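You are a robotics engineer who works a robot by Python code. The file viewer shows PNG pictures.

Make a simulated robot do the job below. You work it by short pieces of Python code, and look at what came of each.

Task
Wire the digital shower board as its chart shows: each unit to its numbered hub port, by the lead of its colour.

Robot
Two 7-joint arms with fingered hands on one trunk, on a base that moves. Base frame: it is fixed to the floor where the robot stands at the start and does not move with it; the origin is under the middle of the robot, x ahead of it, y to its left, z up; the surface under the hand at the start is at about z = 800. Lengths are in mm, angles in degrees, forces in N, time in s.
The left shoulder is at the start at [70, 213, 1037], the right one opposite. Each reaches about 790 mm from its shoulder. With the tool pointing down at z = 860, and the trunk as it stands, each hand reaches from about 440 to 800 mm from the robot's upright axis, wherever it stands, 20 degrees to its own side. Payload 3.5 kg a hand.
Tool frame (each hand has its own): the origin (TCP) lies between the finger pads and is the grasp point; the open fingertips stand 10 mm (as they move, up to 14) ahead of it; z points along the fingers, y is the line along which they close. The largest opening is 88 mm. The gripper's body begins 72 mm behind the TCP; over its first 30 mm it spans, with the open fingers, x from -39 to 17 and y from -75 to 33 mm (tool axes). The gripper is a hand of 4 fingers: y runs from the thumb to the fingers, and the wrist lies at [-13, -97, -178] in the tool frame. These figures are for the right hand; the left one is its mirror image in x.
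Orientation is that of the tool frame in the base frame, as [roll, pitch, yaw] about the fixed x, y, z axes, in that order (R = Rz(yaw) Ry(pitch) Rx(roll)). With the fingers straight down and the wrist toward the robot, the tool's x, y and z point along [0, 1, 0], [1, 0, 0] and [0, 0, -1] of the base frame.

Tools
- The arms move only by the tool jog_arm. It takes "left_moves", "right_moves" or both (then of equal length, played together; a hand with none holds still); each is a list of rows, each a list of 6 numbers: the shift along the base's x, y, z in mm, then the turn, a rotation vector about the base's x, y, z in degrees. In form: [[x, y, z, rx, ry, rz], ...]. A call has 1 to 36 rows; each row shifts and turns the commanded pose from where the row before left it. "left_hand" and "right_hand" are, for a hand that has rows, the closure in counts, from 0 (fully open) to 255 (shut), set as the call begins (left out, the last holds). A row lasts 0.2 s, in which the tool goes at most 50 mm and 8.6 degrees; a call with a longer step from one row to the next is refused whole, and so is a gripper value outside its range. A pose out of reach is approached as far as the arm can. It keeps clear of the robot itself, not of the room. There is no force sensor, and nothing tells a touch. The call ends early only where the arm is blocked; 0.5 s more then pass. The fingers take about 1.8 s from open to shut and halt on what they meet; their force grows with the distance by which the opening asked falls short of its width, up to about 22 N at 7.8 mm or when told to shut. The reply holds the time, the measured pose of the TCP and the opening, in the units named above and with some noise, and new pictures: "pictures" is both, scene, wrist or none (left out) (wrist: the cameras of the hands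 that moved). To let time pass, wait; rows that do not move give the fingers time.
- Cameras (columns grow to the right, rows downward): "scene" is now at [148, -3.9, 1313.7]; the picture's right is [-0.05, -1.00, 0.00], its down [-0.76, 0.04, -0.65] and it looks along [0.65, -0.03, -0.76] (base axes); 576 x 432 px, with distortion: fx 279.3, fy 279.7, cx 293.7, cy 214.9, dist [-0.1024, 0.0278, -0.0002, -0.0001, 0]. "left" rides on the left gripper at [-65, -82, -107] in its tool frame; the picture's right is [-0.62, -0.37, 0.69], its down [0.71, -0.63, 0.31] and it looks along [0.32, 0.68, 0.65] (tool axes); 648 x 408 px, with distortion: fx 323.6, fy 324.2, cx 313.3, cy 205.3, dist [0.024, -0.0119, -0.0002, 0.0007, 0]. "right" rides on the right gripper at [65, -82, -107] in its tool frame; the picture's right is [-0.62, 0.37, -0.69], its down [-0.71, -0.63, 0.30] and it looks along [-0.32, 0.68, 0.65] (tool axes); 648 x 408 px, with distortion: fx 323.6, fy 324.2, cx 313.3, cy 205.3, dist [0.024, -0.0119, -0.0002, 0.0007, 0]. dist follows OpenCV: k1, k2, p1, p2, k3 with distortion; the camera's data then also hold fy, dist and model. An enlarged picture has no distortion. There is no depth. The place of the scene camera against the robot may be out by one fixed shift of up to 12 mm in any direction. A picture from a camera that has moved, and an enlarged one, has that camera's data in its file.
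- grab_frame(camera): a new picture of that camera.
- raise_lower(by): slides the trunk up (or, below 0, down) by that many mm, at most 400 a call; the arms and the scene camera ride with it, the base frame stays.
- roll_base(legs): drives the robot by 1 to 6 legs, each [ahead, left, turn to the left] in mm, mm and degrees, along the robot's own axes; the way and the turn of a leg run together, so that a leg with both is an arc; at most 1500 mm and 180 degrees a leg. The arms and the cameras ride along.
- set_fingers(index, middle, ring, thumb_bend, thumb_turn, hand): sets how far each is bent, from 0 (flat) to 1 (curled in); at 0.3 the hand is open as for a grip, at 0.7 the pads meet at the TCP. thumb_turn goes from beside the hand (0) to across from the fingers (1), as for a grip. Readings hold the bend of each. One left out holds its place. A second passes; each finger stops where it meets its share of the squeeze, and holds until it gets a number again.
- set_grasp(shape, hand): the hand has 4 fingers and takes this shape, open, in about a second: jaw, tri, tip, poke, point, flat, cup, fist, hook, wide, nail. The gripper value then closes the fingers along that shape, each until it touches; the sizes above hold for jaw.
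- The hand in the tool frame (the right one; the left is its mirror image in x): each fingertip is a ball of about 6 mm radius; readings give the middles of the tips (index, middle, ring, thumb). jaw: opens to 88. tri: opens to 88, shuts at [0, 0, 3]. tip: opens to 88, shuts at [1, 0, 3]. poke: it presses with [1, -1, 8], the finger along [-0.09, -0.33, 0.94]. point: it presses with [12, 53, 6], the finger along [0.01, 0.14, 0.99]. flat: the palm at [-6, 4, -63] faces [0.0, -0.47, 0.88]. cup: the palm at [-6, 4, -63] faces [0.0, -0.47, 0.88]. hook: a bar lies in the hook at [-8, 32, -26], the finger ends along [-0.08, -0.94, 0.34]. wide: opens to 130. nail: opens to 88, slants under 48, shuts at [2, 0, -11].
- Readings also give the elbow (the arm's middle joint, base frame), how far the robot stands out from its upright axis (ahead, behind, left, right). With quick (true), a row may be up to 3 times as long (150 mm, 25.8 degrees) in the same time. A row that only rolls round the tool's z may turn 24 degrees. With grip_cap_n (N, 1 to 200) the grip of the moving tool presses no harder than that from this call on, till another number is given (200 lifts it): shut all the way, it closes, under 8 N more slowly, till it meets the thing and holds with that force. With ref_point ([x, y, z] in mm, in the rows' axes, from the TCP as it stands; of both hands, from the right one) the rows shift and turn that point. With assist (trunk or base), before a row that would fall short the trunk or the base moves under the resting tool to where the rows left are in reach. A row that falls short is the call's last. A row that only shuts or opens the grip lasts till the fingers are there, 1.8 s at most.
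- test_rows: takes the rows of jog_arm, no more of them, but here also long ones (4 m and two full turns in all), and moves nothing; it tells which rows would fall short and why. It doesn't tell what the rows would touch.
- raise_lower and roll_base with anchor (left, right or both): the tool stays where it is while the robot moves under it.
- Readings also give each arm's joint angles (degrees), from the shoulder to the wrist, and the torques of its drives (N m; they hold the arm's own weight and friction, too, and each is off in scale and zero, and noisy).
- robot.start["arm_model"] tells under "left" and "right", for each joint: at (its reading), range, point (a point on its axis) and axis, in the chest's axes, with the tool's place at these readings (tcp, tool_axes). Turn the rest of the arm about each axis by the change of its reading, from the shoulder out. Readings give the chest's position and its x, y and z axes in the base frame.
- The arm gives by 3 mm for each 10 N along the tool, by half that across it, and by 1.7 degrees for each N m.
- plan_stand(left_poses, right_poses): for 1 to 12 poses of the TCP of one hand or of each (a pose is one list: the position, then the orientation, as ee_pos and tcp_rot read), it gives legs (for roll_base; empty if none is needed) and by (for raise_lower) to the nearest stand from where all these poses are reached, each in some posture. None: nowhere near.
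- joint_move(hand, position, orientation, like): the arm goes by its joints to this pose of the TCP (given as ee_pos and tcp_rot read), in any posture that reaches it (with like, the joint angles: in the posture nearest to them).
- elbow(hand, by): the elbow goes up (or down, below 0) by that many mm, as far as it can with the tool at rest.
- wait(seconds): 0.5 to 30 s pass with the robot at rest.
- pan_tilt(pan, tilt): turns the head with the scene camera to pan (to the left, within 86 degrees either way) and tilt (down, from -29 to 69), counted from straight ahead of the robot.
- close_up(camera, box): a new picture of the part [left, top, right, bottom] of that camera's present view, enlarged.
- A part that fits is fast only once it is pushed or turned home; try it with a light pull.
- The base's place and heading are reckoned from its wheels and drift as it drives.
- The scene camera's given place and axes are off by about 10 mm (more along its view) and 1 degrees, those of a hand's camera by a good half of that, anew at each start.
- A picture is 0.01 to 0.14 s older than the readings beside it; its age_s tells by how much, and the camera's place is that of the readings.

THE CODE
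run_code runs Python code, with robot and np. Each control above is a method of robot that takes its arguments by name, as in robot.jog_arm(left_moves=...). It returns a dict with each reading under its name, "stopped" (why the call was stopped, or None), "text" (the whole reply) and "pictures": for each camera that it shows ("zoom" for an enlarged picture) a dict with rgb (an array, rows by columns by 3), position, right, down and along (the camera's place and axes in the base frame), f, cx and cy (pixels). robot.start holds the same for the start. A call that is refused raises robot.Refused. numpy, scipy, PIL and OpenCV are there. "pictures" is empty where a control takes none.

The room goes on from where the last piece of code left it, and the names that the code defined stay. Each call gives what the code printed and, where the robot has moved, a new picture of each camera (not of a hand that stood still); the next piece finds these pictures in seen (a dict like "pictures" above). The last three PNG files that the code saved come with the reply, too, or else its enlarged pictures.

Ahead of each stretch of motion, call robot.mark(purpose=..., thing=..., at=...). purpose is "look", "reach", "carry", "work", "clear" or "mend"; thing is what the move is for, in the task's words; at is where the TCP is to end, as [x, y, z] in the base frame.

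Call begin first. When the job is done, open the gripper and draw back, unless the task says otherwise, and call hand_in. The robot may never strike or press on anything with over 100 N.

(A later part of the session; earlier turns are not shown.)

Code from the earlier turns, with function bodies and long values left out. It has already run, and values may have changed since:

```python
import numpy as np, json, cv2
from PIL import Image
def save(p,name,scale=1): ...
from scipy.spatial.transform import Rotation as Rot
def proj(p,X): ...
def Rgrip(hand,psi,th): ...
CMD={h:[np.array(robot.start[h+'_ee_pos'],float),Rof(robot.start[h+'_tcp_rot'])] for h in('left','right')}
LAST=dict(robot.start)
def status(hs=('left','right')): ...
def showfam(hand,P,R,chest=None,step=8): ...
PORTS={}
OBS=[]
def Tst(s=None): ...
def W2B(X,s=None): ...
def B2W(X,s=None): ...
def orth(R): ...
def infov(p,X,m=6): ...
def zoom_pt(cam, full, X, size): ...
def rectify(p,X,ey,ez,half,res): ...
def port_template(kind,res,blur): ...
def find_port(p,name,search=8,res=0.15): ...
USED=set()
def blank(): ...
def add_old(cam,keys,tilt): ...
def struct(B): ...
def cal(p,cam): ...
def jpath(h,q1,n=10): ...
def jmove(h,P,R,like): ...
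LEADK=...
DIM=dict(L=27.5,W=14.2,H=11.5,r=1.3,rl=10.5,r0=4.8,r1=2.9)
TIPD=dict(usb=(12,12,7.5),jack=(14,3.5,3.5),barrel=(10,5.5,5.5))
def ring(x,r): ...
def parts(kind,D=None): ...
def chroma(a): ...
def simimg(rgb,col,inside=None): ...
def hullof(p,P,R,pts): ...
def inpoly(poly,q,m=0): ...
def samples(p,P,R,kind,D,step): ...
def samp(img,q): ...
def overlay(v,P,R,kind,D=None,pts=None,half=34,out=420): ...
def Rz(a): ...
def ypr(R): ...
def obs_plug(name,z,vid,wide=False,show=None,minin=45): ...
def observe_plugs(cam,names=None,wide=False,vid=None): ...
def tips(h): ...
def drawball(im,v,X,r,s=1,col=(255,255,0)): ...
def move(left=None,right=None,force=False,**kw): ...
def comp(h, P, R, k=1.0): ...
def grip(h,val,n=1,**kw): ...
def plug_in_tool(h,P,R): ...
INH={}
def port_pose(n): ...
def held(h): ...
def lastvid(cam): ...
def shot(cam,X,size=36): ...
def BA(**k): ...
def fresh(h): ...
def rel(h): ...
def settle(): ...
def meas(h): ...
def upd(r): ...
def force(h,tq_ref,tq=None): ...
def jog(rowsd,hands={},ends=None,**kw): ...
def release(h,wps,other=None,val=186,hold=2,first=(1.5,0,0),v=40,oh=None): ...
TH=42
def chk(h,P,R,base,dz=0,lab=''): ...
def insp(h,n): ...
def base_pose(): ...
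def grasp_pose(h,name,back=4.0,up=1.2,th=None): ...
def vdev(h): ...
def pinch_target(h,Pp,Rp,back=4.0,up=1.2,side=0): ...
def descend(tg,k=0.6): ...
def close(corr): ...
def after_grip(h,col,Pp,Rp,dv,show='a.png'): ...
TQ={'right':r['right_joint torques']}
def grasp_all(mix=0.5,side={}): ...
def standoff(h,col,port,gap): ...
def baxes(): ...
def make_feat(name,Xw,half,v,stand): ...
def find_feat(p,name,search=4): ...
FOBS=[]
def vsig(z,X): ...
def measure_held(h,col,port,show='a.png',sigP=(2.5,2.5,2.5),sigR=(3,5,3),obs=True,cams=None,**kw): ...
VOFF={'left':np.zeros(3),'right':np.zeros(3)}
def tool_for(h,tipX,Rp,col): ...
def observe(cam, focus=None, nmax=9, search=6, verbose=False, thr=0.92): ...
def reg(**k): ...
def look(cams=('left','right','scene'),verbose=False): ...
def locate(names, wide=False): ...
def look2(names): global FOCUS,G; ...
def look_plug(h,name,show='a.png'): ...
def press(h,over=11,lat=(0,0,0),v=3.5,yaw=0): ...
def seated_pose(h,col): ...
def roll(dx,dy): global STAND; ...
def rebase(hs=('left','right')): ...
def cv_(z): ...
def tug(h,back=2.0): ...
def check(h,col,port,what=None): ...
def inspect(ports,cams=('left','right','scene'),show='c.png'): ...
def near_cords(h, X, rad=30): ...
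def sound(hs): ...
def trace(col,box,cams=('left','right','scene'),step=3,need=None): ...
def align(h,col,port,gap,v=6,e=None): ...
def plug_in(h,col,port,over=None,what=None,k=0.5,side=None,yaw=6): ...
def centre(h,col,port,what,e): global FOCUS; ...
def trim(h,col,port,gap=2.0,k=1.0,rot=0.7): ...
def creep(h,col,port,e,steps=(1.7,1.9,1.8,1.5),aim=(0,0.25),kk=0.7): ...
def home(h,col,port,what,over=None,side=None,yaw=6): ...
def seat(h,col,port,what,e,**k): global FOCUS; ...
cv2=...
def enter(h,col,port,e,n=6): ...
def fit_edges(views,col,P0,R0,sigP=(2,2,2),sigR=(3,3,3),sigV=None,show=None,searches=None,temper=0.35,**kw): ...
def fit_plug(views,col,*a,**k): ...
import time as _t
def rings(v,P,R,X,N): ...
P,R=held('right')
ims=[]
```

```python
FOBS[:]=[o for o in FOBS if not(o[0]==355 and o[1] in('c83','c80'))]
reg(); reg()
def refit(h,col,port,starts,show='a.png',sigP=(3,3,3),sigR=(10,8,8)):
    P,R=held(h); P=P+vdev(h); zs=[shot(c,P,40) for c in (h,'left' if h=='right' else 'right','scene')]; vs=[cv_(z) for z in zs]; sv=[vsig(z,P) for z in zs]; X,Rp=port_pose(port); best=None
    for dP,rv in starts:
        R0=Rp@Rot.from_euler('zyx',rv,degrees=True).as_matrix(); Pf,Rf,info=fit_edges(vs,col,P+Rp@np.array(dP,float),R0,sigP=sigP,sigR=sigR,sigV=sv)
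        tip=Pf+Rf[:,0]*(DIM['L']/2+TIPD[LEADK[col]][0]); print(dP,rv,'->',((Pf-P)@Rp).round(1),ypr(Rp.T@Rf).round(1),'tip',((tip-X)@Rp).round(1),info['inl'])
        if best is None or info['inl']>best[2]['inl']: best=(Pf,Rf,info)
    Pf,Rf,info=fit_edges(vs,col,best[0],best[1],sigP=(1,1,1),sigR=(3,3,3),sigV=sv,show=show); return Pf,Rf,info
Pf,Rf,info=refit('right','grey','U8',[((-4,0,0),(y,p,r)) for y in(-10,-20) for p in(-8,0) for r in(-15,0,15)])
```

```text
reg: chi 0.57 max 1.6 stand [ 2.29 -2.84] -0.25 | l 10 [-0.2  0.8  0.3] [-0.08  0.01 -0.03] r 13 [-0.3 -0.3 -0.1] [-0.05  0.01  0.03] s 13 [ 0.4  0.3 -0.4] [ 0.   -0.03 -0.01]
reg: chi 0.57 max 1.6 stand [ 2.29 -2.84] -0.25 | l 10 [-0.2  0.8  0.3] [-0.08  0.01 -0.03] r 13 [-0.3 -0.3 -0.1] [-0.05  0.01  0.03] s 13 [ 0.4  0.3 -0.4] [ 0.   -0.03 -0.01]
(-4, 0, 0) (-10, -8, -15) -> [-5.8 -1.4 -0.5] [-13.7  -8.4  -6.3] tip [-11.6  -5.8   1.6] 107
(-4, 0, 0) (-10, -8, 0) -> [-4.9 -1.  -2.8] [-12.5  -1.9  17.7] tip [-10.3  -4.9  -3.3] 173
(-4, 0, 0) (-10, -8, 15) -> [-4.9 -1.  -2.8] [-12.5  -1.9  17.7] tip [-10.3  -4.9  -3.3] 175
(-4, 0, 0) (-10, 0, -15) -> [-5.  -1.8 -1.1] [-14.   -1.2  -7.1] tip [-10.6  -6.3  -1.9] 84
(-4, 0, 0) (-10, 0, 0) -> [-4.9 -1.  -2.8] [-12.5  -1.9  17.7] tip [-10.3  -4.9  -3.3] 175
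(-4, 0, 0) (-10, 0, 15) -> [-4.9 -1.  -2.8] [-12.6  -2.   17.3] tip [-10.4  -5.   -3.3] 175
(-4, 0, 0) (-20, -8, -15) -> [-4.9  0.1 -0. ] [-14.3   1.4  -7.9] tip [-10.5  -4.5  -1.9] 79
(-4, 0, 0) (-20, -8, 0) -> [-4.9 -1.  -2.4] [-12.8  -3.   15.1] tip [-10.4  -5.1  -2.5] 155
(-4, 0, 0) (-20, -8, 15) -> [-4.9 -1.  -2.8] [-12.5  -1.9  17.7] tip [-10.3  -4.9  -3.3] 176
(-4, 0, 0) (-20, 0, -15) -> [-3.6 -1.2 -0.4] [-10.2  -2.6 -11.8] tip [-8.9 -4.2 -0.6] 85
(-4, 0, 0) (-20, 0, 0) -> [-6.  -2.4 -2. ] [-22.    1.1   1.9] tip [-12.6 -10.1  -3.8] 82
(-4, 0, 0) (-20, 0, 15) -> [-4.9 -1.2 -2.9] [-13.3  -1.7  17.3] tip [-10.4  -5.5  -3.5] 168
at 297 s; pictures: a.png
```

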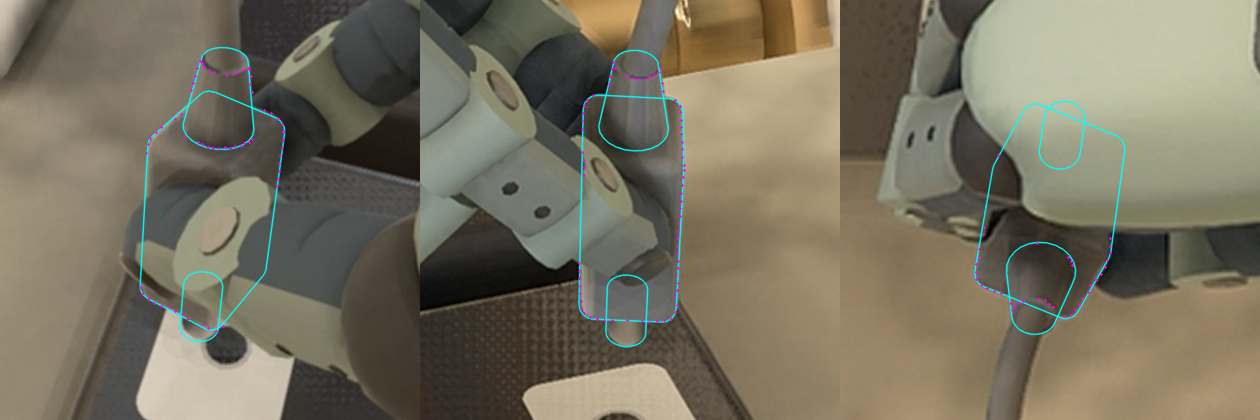

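```python
h='right'; VOFF[h]=vdev(h); INH[h]=plug_in_tool(h,Pf-VOFF[h],Rf); p,Rt=INH[h]; print(p,Rt)
for t in (LAST['right_fingertips'][0],LAST['right_fingertips'][3]): print('tip ball in plug frame',(np.array(t)-p)@Rt)
print('hand vs nominal',np.degrees(Rot.from_matrix(meas(h)[1]@Rgrip('right',0,TH).T).as_rotvec()))
print('left earlier'); p,Rt=INH['left']
for t in ([-0.2, 10.5, 4.8],[-1.0, -11.7, 3.1]): print((np.array(t)-np.array([2.8,0,6.0]))@(Rgrip('left',0,TH).T))
```

```text
[-0.19 -1.28  7.78] [[-0.72 -0.27 -0.64]
 [-0.22  0.96 -0.15]
 [ 0.66  0.03 -0.75]]
tip ball in plug frame [-6.01  9.58  1.72]
tip ball in plug frame [-1.35 -9.7   5.6 ]
hand vs nominal [ 8.04 -4.   -0.12]
left earlier
[ -3.03 -10.5   -1.12]
[-4.76 11.7  -0.39]
at 297 s; pictures: none, as the robot has not moved
```

```python
X,Rp=port_pose('U8'); Rg=Rp@Rot.from_euler('x',8,degrees=True).as_matrix()
robot.mark(purpose='work',thing='grey lead, plug into the mood lamp',at=[float(x) for x in (X+[-20,0,4]).round()])
P,R=comp('right',*tool_for('right',X-Rp[:,0]*5.5,Rg,'grey')); print(P-CMD['right'][0],np.degrees(Rot.from_matrix(R@CMD['right'][1].T).as_rotvec()))
move(right=[(P,R)],v=4,w=3.5,quiet=True)
e=measure_held('right','grey','U8',sigP=(1.5,1.5,1.5),sigR=(5,4,4)); print(LAST['right_fingertips'],LAST['right_opening'])
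```

```text
[ 4.47 -0.45  4.33] [-9.55  3.29 12.2 ]
reg: chi 0.56 max 1.6 stand [ 2.13 -2.92] -0.23 | l 8 [-0.2  0.7  0.3] [-0.08  0.02 -0.04] r 7 [ 0.8 -0.1  0.1] [0.01 0.18 0.03] s 13 [-0.1  0.4 -0.3] [-0.01 -0.04 -0.02]
grey U8 TIP [-4.12  2.47  1.67] ypr [ 7.2 -1.6  1.9] in tool [-1.2 -1.5  7.4] chg [-1.  -0.2 -0.3] n 174 319 sd [0.1 0.1 0.  0.1 0.1 0.1] sv [0.2 0.2 0.3] off [ 0.  -0.1  0.  -0.   0.1 -0. ]
[[0.5, 9.0, 2.8], [-8.1, -2.1, -48.6], [-21.5, -4.5, -54.2], [-4.6, -10.6, 2.6]] 7.3
at 300 s; pictures: scene, right, a.png
```

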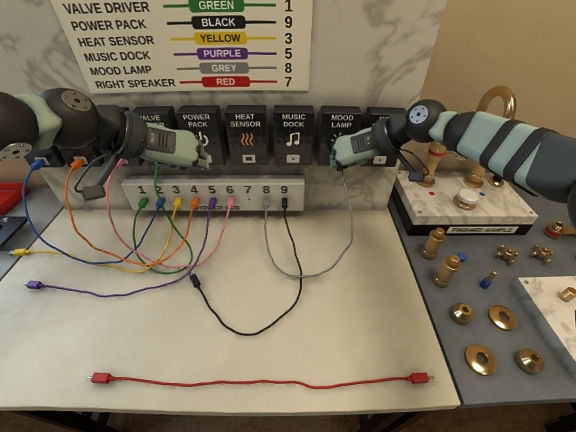

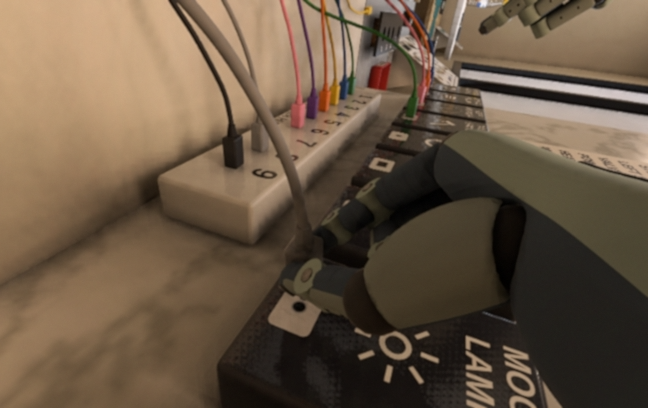

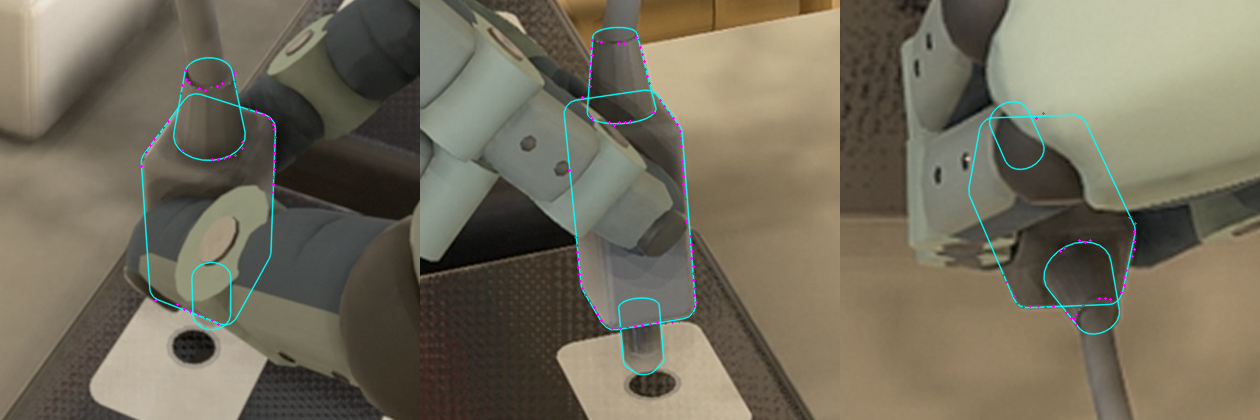

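```python
def trim2(h,col,port,gap,k=0.9,rot=(0,0.7,0.5),v=2):
    X,Rp=port_pose(port); Pm,Rm=meas(h); p,Rt=INH[h]; Rpl=Rm@Rt
    rv=(Rot.from_matrix(Rp@Rpl.T).as_rotvec()@Rp)*np.array(rot); Rgoal=Rot.from_rotvec(Rp@rv).as_matrix()@Rpl
    P,R=comp(h,*tool_for(h,X-Rp[:,0]*gap,Rgoal,col)); P=CMD[h][0]+(P-CMD[h][0])*k
    print('trim',P-CMD[h][0],np.degrees(rv)); return move(**{h:[(P,R)]},v=v,w=2.0,nmin=2,quiet=True)
trim2('right','grey','U8',3.0,rot=(0,0.7,0.5))
e=measure_held('right','grey','U8',sigP=(1.5,1.5,1.5),sigR=(5,4,4)); print(LAST['right_fingertips'],LAST['right_opening'])
```

```text
trim [ 0.98 -0.57 -1.02] [-0.    1.06 -3.62]
reg: chi 0.54 max 1.7 stand [ 2.08 -2.99] -0.21 | l 7 [-0.2  0.6  0.2] [-0.1   0.02 -0.03] r 9 [ 0.2 -0.7  1. ] [-0.01  0.14  0.07] s 13 [-0.1  0.3 -0.2] [-0.02 -0.04 -0.01]
grey U8 TIP [-2.67  2.74  1.61] ypr [ 7.8 -1.9 -2.4] in tool [-2.4 -1.2  7.2] chg [-1.3  0.4 -0.3] n 171 317 sd [0.1 0.1 0.1 0.1 0.1 0.1] sv [0.2 0.2 0.3] off [-0.  -0.1 -0.  -0.   0.  -0.1]
[[0.5, 9.0, 2.8], [-8.1, -2.1, -48.6], [-21.5, -4.5, -54.2], [1.7, -11.5, 2.7]] 7.6
at 302 s; pictures: scene, right, a.png
```

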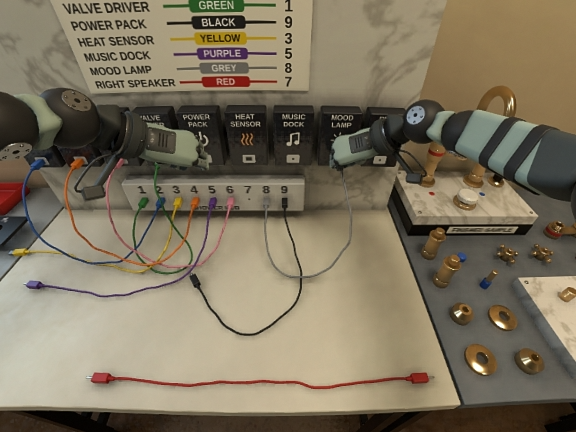

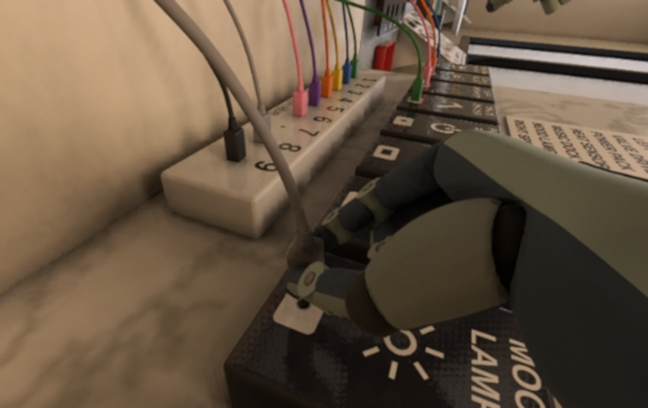

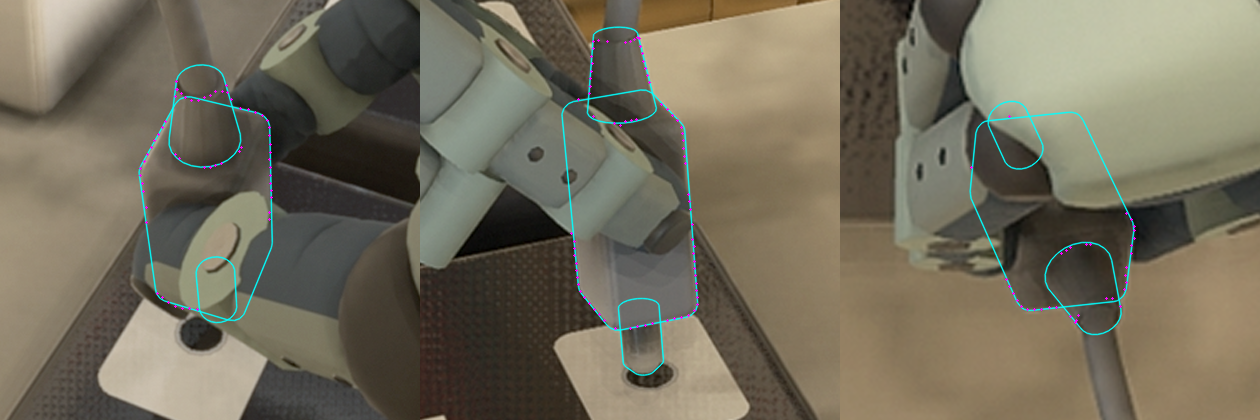

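```python
ims=[]
for i in range(6):
    r=robot.grab_frame(camera='right'); im=r['pictures']['right']['rgb']; ims.append(cv2.resize(np.clip(im[200:340,250:390].astype(float)**0.7*6,0,255).astype(np.uint8),None,fx=2,fy=2,interpolation=cv2.INTER_CUBIC))
    print(r.get('right_fingertips'),r.get('right_opening'),r.get('time'),[k for k in r if 'right' not in k and 'left' not in k] if i==0 else '')
    _t.sleep(0.13)
save(np.concatenate([np.concatenate(ims[:3],1),np.concatenate(ims[3:],1)],0),'b.png')
```

```text
None None None ['stopped', 'text', 'taken', 'pictures']
None None None 
None None None 
None None None 
None None None 
None None None
at 302 s; pictures: b.png
```

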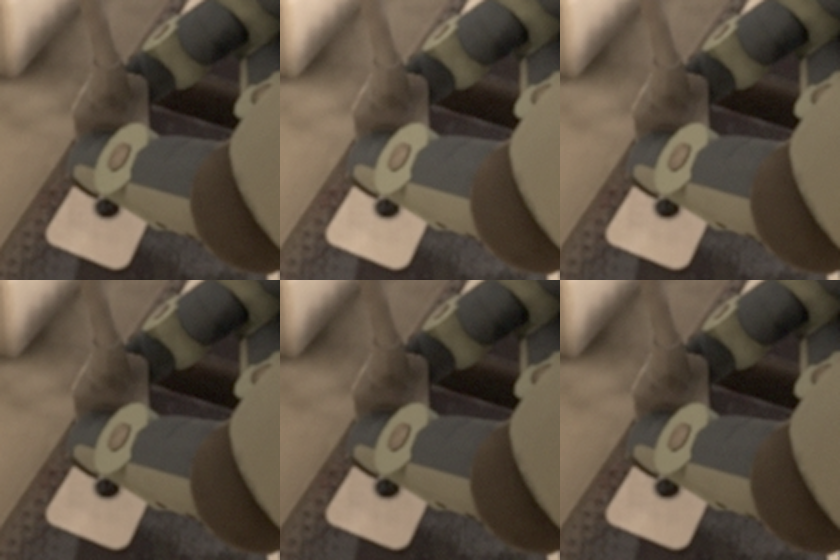

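```python
for i in range(2):
    upd(robot.wait(seconds=0.5)); print(LAST['right_fingertips'],LAST['right_opening'],LAST['right_bend'])
    e=measure_held('right','grey','U8',sigP=(1.5,1.5,1.5),sigR=(5,4,4),show='ab'[i]+'.png')
```

```text
[[0.5, 9.0, 2.8], [-8.1, -2.1, -48.6], [-21.5, -4.5, -54.2], [-1.0, -12.1, 2.0]] 7.6 [0.67, 1.0, 1.0, 0.64, 1.0]
reg: chi 0.54 max 1.7 stand [ 2.08 -3.14] -0.22 | l 7 [-0.2  0.6  0.2] [-0.1   0.02 -0.04] r 9 [ 0.2 -0.9  1. ] [-0.01  0.13  0.06] s 13 [-0.1  0.2 -0.3] [-0.02 -0.04 -0.02]
grey U8 TIP [-2.66  2.59  1.53] ypr [ 7.7 -1.9 -2.8] in tool [-2.4 -1.2  7.1] chg [ 0. -0. -0.] n 171 315 sd [0.1 0.1 0.1 0.1 0.1 0.2] sv [0.2 0.2 0.3] off [ 0. -0. -0. -0.  0.  0.]
[[0.5, 9.0, 2.8], [-8.1, -2.1, -48.6], [-21.5, -4.5, -54.2], [-1.0, -12.1, 2.0]] 7.6 [0.67, 1.0, 1.0, 0.64, 1.0]
reg: chi 0.52 max 1.8 stand [ 2.03 -3.14] -0.22 | l 7 [-0.2  0.5  0.2] [-0.1   0.03 -0.04] r 9 [ 0.2 -0.8  1. ] [-0.01  0.13  0.07] s 13 [-0.1  0.2 -0.2] [-0.02 -0.04 -0.02]
grey U8 TIP [-2.63  2.67  1.6 ] ypr [ 7.8 -1.9 -2.9] in tool [-2.4 -1.2  7.1] chg [-0.  0.  0.] n 168 315 sd [0.1 0.1 0.  0.1 0.1 0.2] sv [0.2 0.2 0.3] off [ 0.  -0.1  0.  -0.   0.  -0.1]
at 303 s; pictures: scene, a.png, b.png
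```

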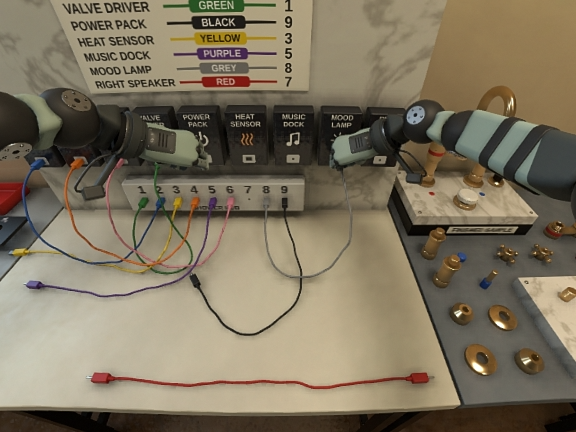

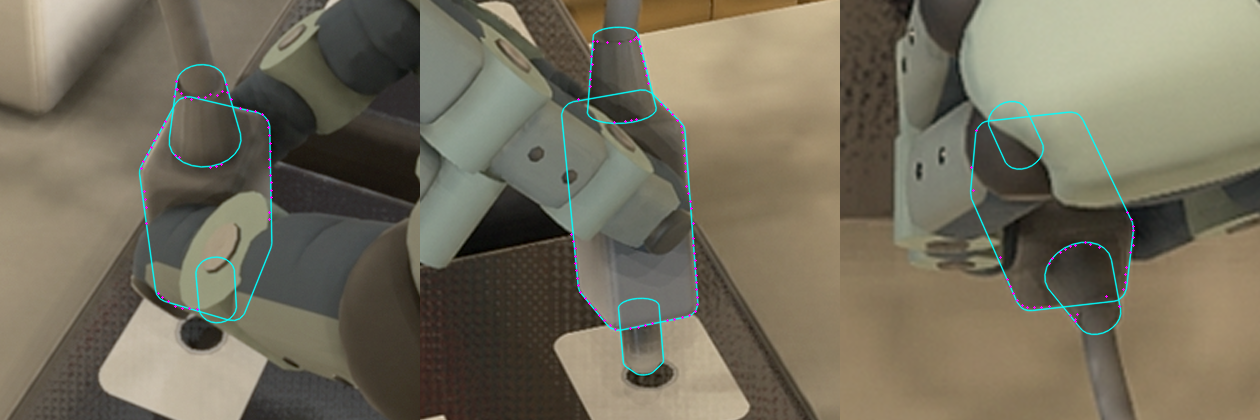

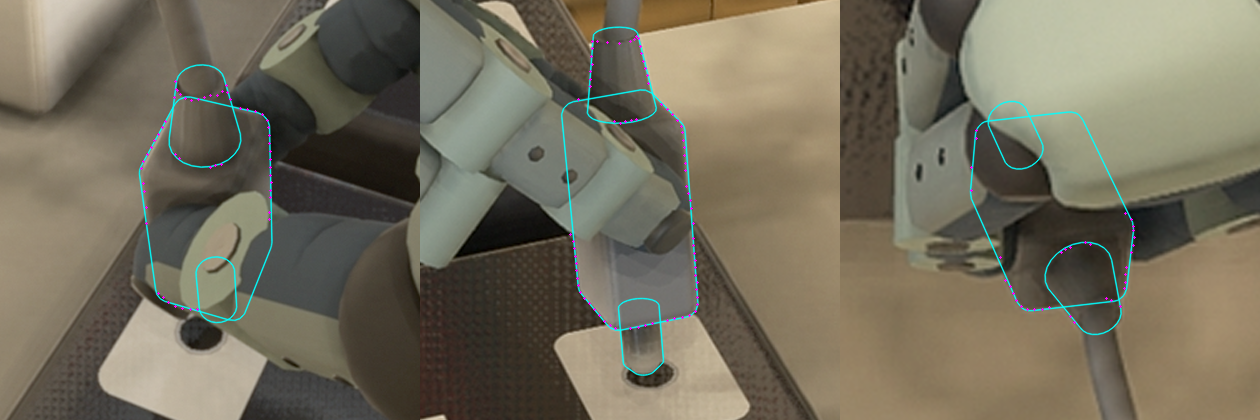

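```python
trim2('right','grey','U8',2.8,k=1.0,rot=(0,0.8,0.9))
e=measure_held('right','grey','U8',sigP=(1.5,1.5,1.5),sigR=(5,4,4)); print(LAST['right_fingertips'],LAST['right_opening'])
```

```text
trim [-0.2   0.97 -0.72] [ 0.    1.68 -6.97]
reg: chi 0.51 max 1.8 stand [ 2.23 -3.06] -0.2 | l 8 [-0.1  0.4  0.3] [-0.08  0.03 -0.  ] r 6 [-1.  -0.4 -0.3] [-0.07  0.17  0.13] s 13 [ 0.   0.2 -0.3] [-0.02 -0.04 -0.01]
grey U8 TIP [-2.89 -0.04 -0.19] ypr [ 1.5 -0.2 -2.8] in tool [-2.5 -1.1  7.5] chg [-0.1  0.1  0.4] n 175 311 sd [0.1 0.1 0.  0.2 0.1 0.1] sv [0.2 0.2 0.3] off [ 0.1  0.   0.  -0.  -0.1  0.1]
[[0.5, 9.0, 2.8], [-8.1, -2.1, -48.6], [-21.5, -4.5, -54.2], [-1.0, -12.1, 2.0]] 7.6
at 304 s; pictures: scene, right, a.png
```

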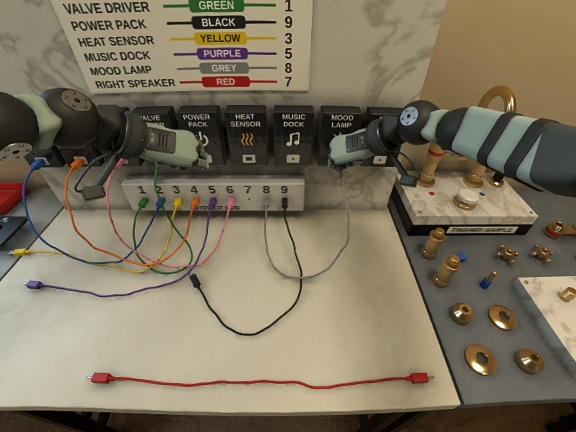

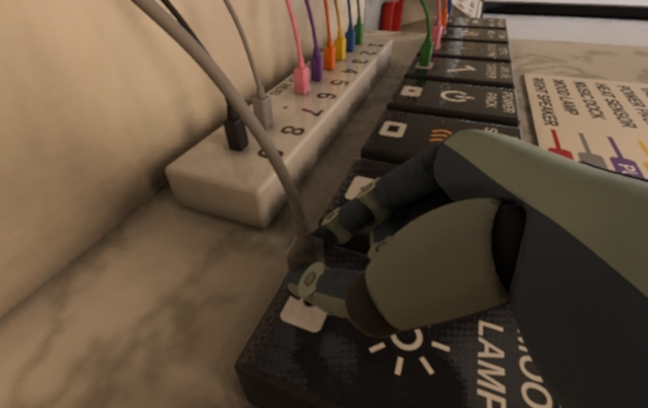

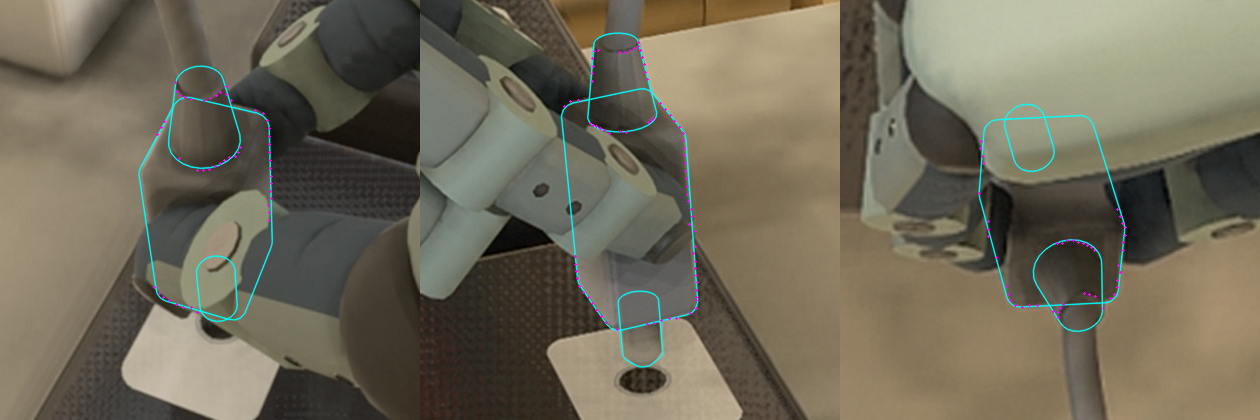

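```python
TQ['right']=LAST['right_joint torques']
move(right=[(CMD['right'][0]+port_pose('U8')[1]@np.array([4.8,0,0.3]),None)],v=1.3,quiet=True)
e=measure_held('right','grey','U8',sigP=(1.5,1.5,1.5),sigR=(4,3,3)); print(LAST['right_fingertips'],LAST['right_opening'],force('right',TQ['right']))
```

```text
reg: chi 0.49 max 1.8 stand [ 2.18 -2.86] -0.18 | l 7 [-0.1  0.7  0.2] [-0.1   0.02 -0.01] r 6 [ 0.4 -2.1 -0.3] [-0.13  0.09 -0.04] s 13 [ 0.1  0.3 -0.4] [-0.02 -0.04  0.01]
grey U8 TIP [ 0.6  -0.21  0.09] ypr [ 1.4 -0.7 -3.6] in tool [-2.9 -1.2  7.6] chg [-0.3 -0.2  0.1] n 182 311 sd [0.1 0.1 0.  0.2 0.1 0.1] sv [0.2 0.2 0.3] off [-0.  -0.1 -0.1  0.   0.   0. ]
[[0.5, 9.0, 2.8], [-8.1, -2.1, -48.6], [-21.5, -4.5, -54.2], [-1.0, -12.1, 2.0]] 7.6 [ 2.04  1.68 -0.73]
at 306 s; pictures: scene, right, a.png
```

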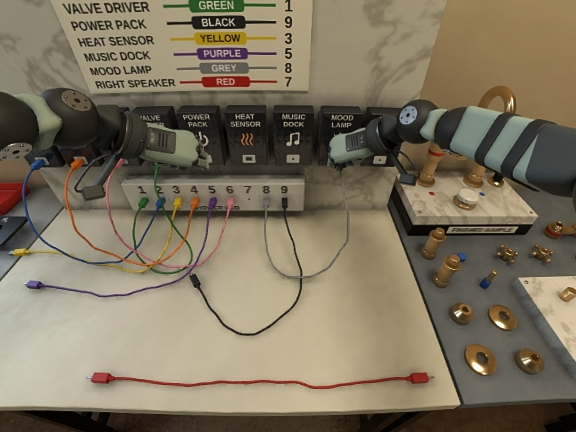

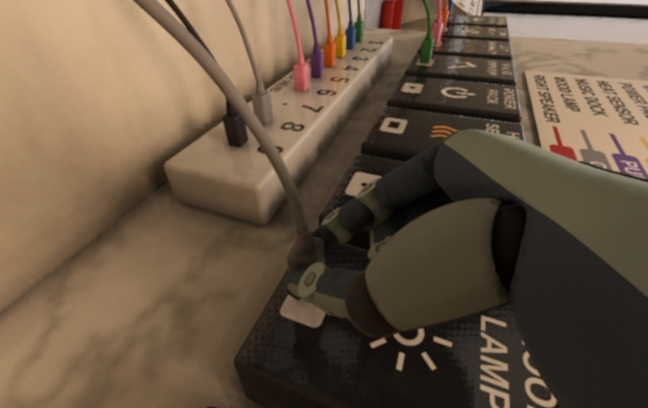

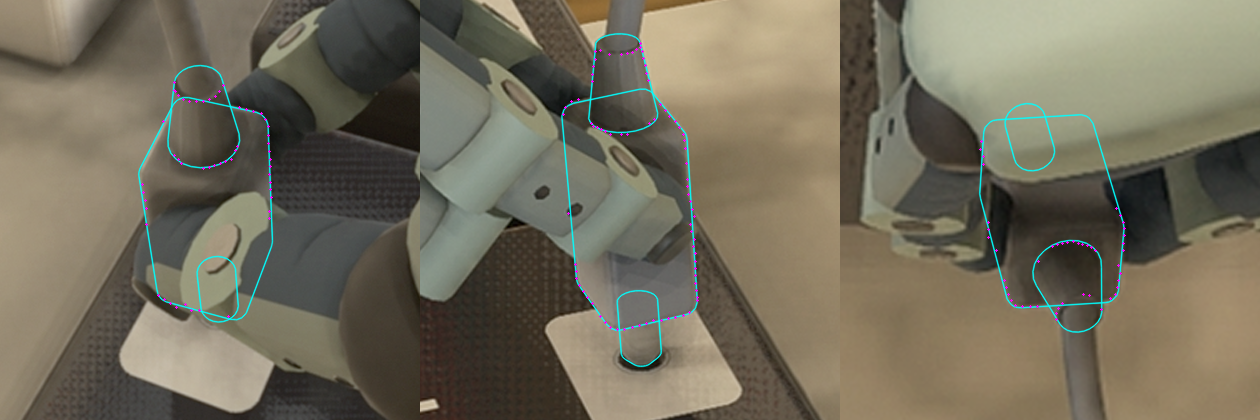

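```python
move(right=[(CMD['right'][0]+port_pose('U8')[1]@np.array([2.2,0,0]),None)],v=1.3,quiet=True)
e=measure_held('right','grey','U8',sigP=(1.5,1.5,1.5),sigR=(4,3,3))
ok,e=enter('right','grey','U8',e,n=0); print(ok)
if ok: print(home('right','grey','U8','the mood lamp',over=7.5,yaw=4)); inspect(['U8'])
```

```text
reg: chi 0.47 max 1.8 stand [ 2.11 -2.94] -0.18 | l 7 [ 0.3  1.1 -0.5] [-0.05 -0.    0.08] r 6 [ 0.2 -0.3  0.7] [-0.11  0.08  0.02] s 13 [ 0.1  0.2 -0.4] [-0.02 -0.04  0.01]
grey U8 TIP [ 2.48 -0.19  0.1 ] ypr [ 1.1 -0.3 -3.2] in tool [-2.4 -1.1  7.4] chg [ 0.5  0.2 -0.2] n 162 309 sd [0.1 0.1 0.1 0.2 0.1 0.1] sv [0.2 0.2 0.3] off [-0.  -0.1 -0.   0.   0.  -0.1]
True
force [13.24 -0.53 -0.1 ] err [-7.34  2.4  -0.16] [0.5, 9.0, 2.8] [3.5, -12.4, 2.7]
reg: chi 0.49 max 1.9 stand [ 2.19 -2.95] -0.19 | l 5 [-0.6 -0.4 -0.6] [-0.04  0.11 -0.  ] r 12 [0.6 0.2 0.3] [ 0.03  0.16 -0.03] s 8 [-0.   0.1 -0.2] [-0.03 -0.03  0.03]
grey U8 TIP [9.59 0.4  0.04] ypr [1.  0.3 1.3] in tool [-0.2 -1.1  6.7] chg [ 2.2  0.  -0.7] n 167 314 sd [0.1 0.1 0.1 0.1 0.1 0.2] sv [0.2 0.2 0.3] off [-0. -0.  0.  0.  0.  0.]
pull force [-8.96 -2.95  0.84] err [ 0.11  1.21 -1.19]
reg: chi 0.51 max 1.9 stand [ 2.05 -2.88] -0.18 | l 4 [-0.  -0.2 -0.5] [-0.14  0.07  0.02] r 9 [-0.1  0.1  0.3] [-0.02  0.02 -0.06] s 8 [-0.2  0.2 -0.2] [-0.02 -0.04  0.01]
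grey U8 TIP [ 9.66  0.03 -0.01] ypr [ 0.3  0.2 -0.2] in tool [-3.  -0.8  7.7] chg [-2.7  0.2  1. ] n 173 310 sd [0.1 0.1 0.1 0.2 0.1 0.1] sv [0.2 0.3 0.3] off [ 0. -0.  0.  0.  0.  0.]
HOLDS
True
U8 grey gap -0.26 +-0.1 lat [-0.11  0.04] [ 0.3  0.3 -0.2] ['l', 'r', 's'] 182
at 310 s; pictures: scene, right, a.png, c.png
```

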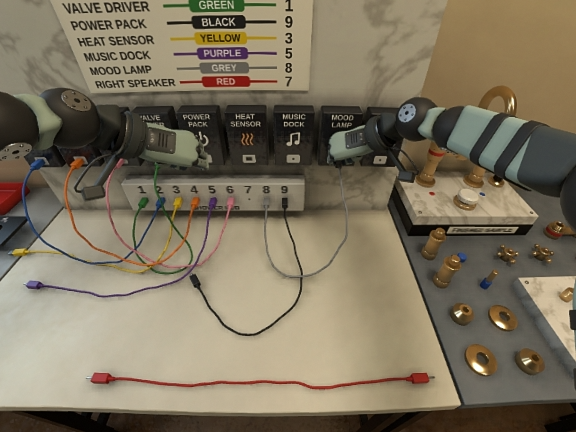

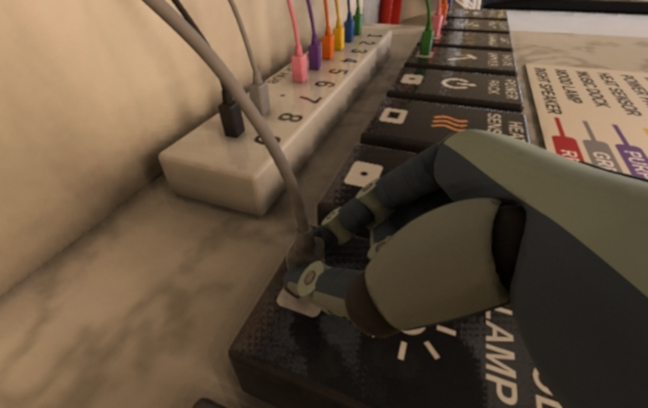

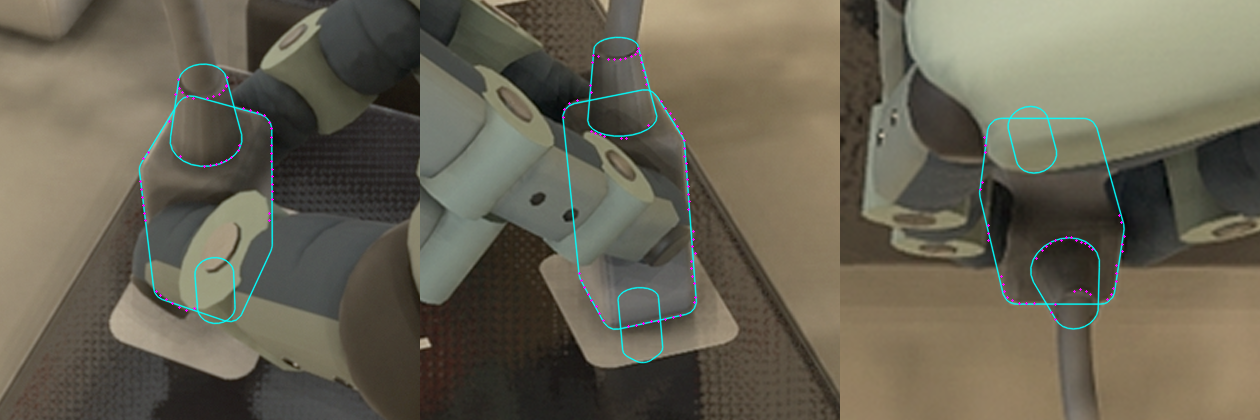

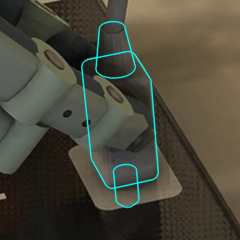

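```python
USED.add('U8')
robot.mark(purpose='clear',thing='grey lead in the mood lamp',at=[600,-400,1050])
release('right',[(np.array([600,-400,1050.]),Rgrip('right',-5,TH))])
look(); inspect(['U8','H8','H9'],show='a.png')
P,R=grasp_pose('left','redL')
robot.mark(purpose='reach',thing='red lead, both plugs',at=[float(x) for x in P.round()])
roll(-188,55); rebase(); locate(['redL','redR'])
PL,RL=grasp_pose('left','redL'); PR,RR=grasp_pose('right','redR')
print(PL,PR,CMD['left'][0],CMD['right'][0])
r=move(left=[(PL+[10,-5,100],RL),(PL+[0,0,28],RL)],right=[(PR+[10,5,100],RR),(PR+[0,0,28],RR)],v=45,w=8.2,test=True)
```

```text
right P [ 598.07 -397.15 1050.35] err [-1.93  2.85  0.35] rot err [0.97 0.07 0.46] open 26.1 q [157.5, 25.7, 6.2, 94.4, -19.4, -28.0, -97.7] elbow [201.9, -534.5, 1272.1]
t 311.9 base [0.5, -198.1, -0.1] chest [6.8, -197.1, 1036.0] stopped None
reg: chi 0.56 max 1.9 stand [ 2.26 -2.87] -0.21 | l 10 [-0.6 -0.3 -0.6] [ 0.03 -0.1   0.06] r 15 [-0.1 -1.7 -0.7] [-0.    0.01 -0.02] s 18 [ 0.1  0.1 -0.2] [ 0.   -0.03  0.01]
U8 grey gap 0.02 +-0.1 lat [-0.11 -0.03] [ 1.4  0.1 -1.5] ['l', 'r', 's'] 223
H8 grey gap 0.48 +-0.1 lat [0.09 0.16] [-0.5 -0.  -0.2] ['l', 'r', 's'] 240
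H9 black gap -0.09 +-0.2 lat [-0.4 -0.2] [ 1.7 -0.  -1. ] ['l', 'r', 's'] 209
base [-184.3 -143.8    0.2] None
view 387 scene U5 d4 d6 U6 d3 d7 i5 n5 i4 i6 n4 n6 H7 t2 t0 d8 d9 U7 i7 n7 i8 n8 n3 n2 U9 i9 n9
reg: chi 0.32 max 0.9 stand [ 2.33 -4.27] -0.18 | s 27 [-0.   0.  -0.1] [-0.01 -0.05  0.01]
redL ok 123 moved [ 0.04 -0.02] yaw 89.4
redR ok 123 moved [ 0.33 -0.01] yaw -90.0
[311.27 126.64 809.45] [ 308.11 -412.9   809.45] [ 400.87   34.01 1049.54] [ 410.38 -343.99 1050.33]
14 rows: every row is in reach
left fingertips at the last pose, as now bent (base frame): [[328.0, 128.0, 835.0], [307.0, 105.0, 872.0], [304.0, 111.0, 886.0], [292.0, 129.0, 837.0]]
right fingertips at the last pose, as now bent (base frame): [[326.0, -414.0, 836.0], [304.0, -391.0, 872.0], [301.0, -398.0, 886.0], [289.0, -414.0, 836.0]]
at 314 s; pictures: scene, right, left, a.png, c.png
```

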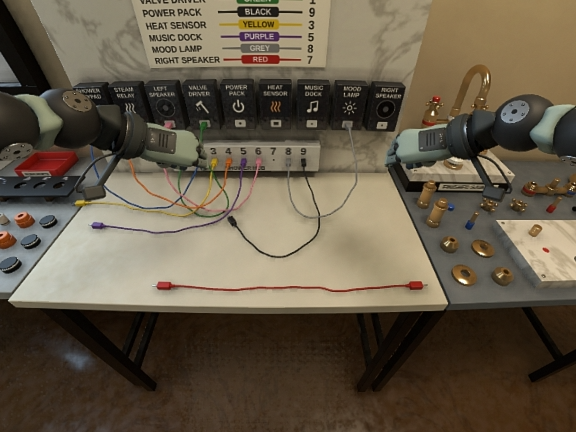

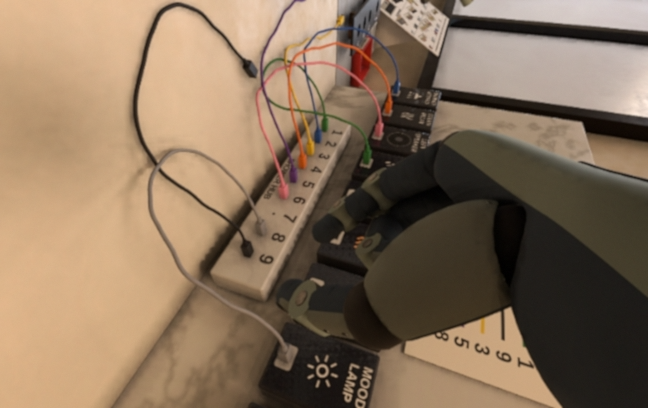

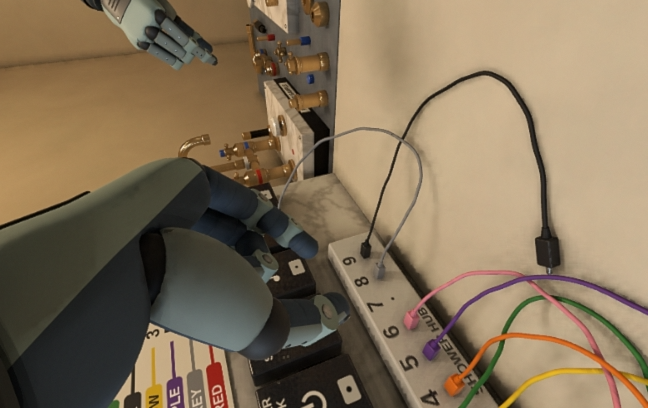

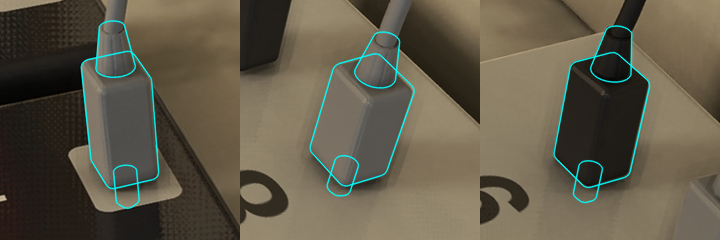

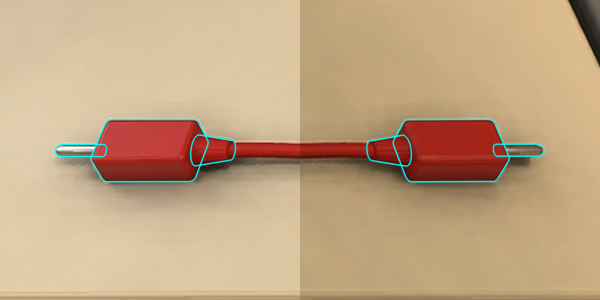

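```python
move(left=[(PL+[10,-5,100],RL),(PL+[0,0,28],RL)],right=[(PR+[10,5,100],RR),(PR+[0,0,28],RR)],v=45,w=8.2)
look2({'left':'redL','right':'redR'})
```

```text
left P [313.14 128.85 837.34] err [ 1.87  2.21 -0.11] rot err [-0.39  0.57 -1.08] open 24.7 q [133.4, 3.9, 26.5, 120.0, 62.9, 19.3, -5.3] elbow [117.4, 73.6, 1218.5]
right P [ 306.14 -415.12  835.64] err [-1.97 -2.22 -1.81] rot err [ 0.24 -0.88  0.08] open 26.1 q [137.7, -9.5, 16.4, 122.0, 50.0, 15.4, 3.2] elbow [99.0, -301.0, 1231.7]
t 317.9 base [-184.3, -143.8, 0.2] chest [-181.2, -143.1, 1036.4] stopped None
reg: chi 0.35 max 0.9 stand [ 2.4  -4.71] -0.19 | l 5 [-0.1 -0.5 -0.1] [ 0.04 -0.   -0.11] r 2 [-0.3  0.6  0. ] [-0.01 -0.08  0.16] s 28 [ 0.4  0.1 -0.4] [-0.01 -0.04 -0.04]
redL d [0.04 1.35 0.33] yaw [89.74 -0.56  0.11] n 57 60 off [-0.11  0.14]
redR d [-0.27 -1.52 -0.41] yaw [-89.03   1.04  -0.84] n 89 94 off [-0.21  0.08]
at 318 s; pictures: scene, right, left, a.png, b.png
```

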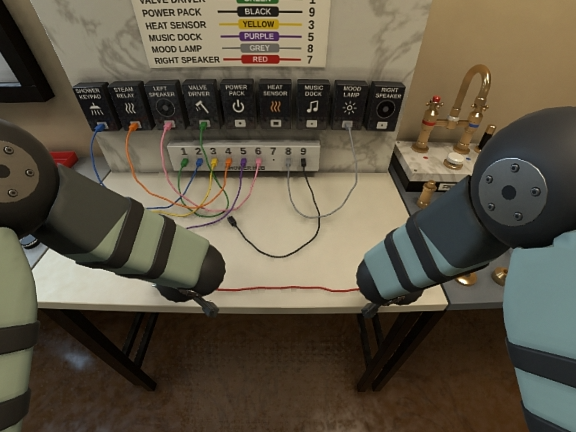

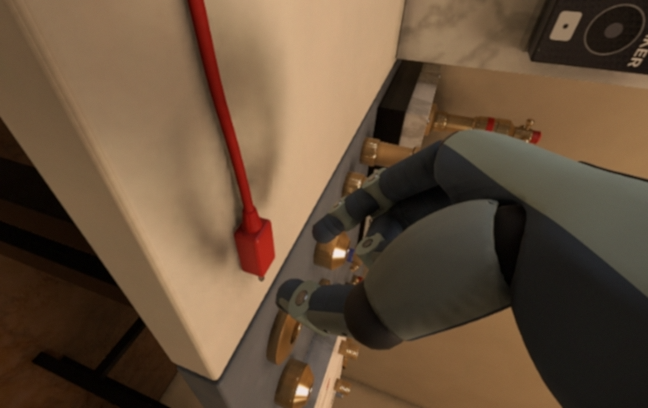

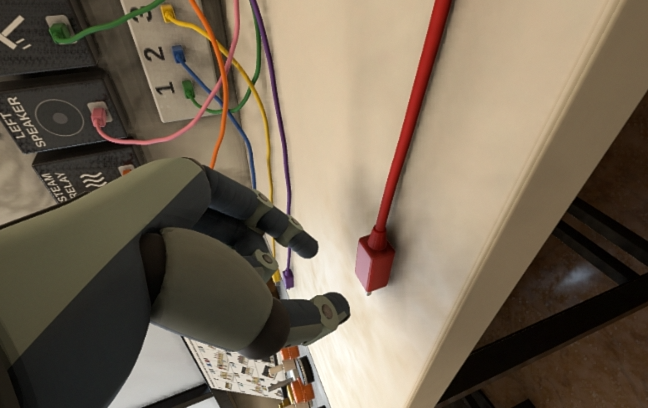

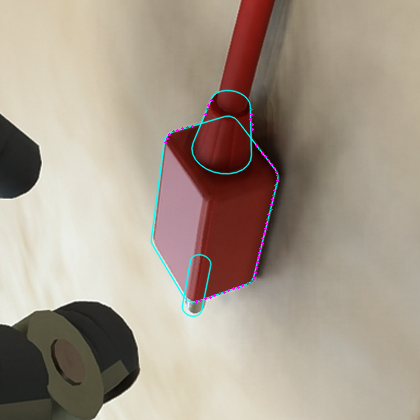

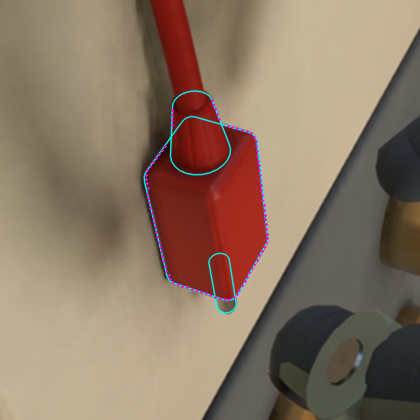

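```python
ok=grasp_all(); print(ok,sound(['left','right'])); VOFF['right']=np.zeros(3); VOFF['left']=np.zeros(3)
```

```text
left off target [-0.92 -0.35 -0.9 ]
right off target [1.54 0.89 0.44]
left closed 14.0 [-1.3, 9.2, 3.0] [-0.1, -14.2, 1.9]
right closed 11.0 [0.7, 11.1, 4.2] [0.3, -13.2, 1.3]
left in tool: before [3.23 0.13 7.16] fit [ 2.5  -0.8   7.64] ypr [88.85 -0.88  1.48] 30 32
right in tool: before [-2.1   1.42  7.69] fit [-2.71  0.49  6.83] ypr [-89.37   0.78  -1.69] 50 51
True True
at 320 s; pictures: scene, right, left, a.png, b.png
```

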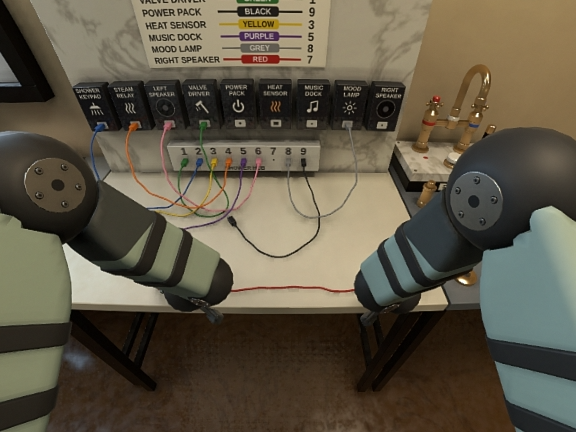

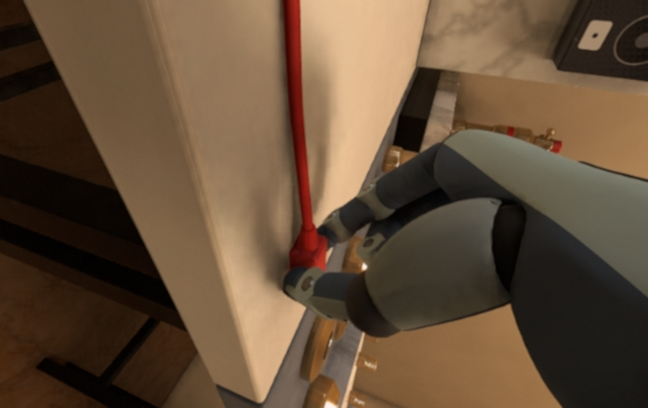

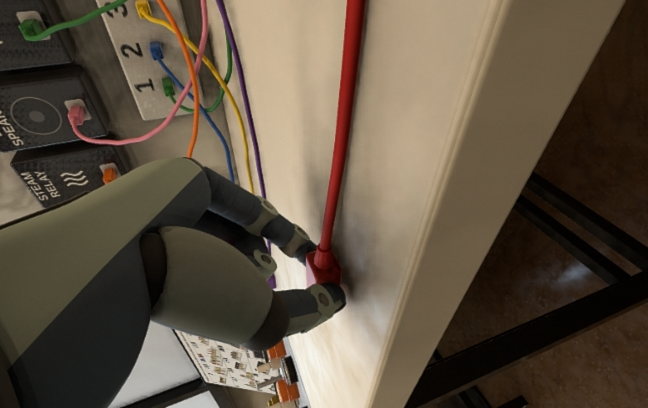

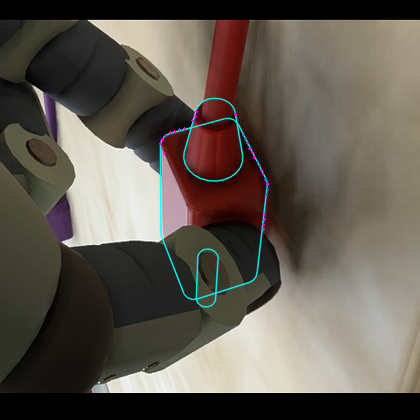

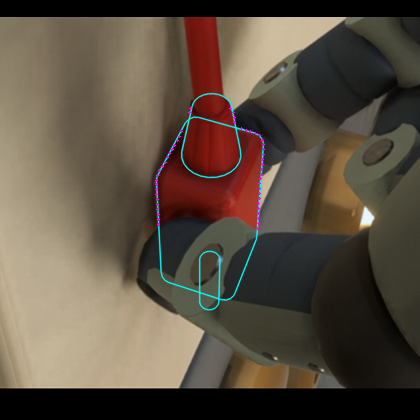

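```python
PL=CMD['left'][0]; PR=CMD['right'][0]
pl=[(PL+[0,-8,90],None),(np.array([380,40,1040.]),Rgrip('left',20,TH))]; pr_=[(PR+[0,8,90],None),(np.array([390,-325,1045.]),Rgrip('right',-18,TH))]
robot.mark(purpose='carry',thing='red lead, to hub port 7 and the right speaker',at=[670,-90,875])
move(left=pl,right=pr_)
roll(188,-92); rebase()
print(LAST['left_fingertips'],LAST['right_fingertips'])
ims=[]
for h in ('left','right'):
    z=shot(h,held(h)[0],30); Pf,Rf,info=fit_plug([cv_(z)],'red',*held(h),sigP=(1.5,1.0,1.5),sigR=(5,6,4),show='a.png'); ims.append(np.array(Image.open('a.png'))); print(h,INH[h][0],plug_in_tool(h,Pf,Rf)[0],ypr(held(h)[1].T@Rf),info['inl'])
save(np.concatenate(ims,1),'a.png')
```

```text
left P [ 380.61   39.3  1038.41] err [ 0.61 -0.7  -1.59] rot err [ 0.54  0.45 -1.11] open 9.1 q [158.2, 38.1, 32.2, 109.3, 21.3, -10.4, -99.6] elbow [-0.5, 240.2, 1254.1]
right P [ 390.34 -325.55 1044.94] err [ 0.34 -0.55 -0.06] rot err [ 0.97 -0.19  0.21] open 12.7 q [162.8, 26.2, 15.3, 106.8, 0.3, -13.1, -91.8] elbow [-10.0, -481.9, 1287.4]
t 323.4 base [-184.3, -143.8, 0.2] chest [-181.7, -143.3, 1036.8] stopped None
base [   1.8 -236.1   -0.3] None
view 391 scene d4 d6 d3 U6 H7 t2 d7 d8 d9 t0 n5 i6 n6 U7 i7 n7 U9 i9
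reg: chi 0.31 max 0.7 stand [ 2.5  -2.95] -0.2 | s 18 [-0.  -0.  -0.5] [-0.02 -0.08 -0.01]
[[-1.3, 9.2, 3.0], [6.5, -2.2, -48.9], [21.7, -4.7, -55.3], [-1.1, -11.6, 2.1]] [[1.3, 10.0, 3.2], [-7.1, -1.6, -49.3], [-22.1, -3.9, -55.5], [-0.4, -11.7, 1.8]]
left [ 2.5  -0.8   7.64] [ 1.47 -0.32  7.57] [ 0.51 -0.41  1.69] 43
right [-2.71  0.49  6.83] [-2.62  0.46  5.93] [-0.99 -4.06 -1.24] 34
at 327 s; pictures: scene, right, left, a.png
```

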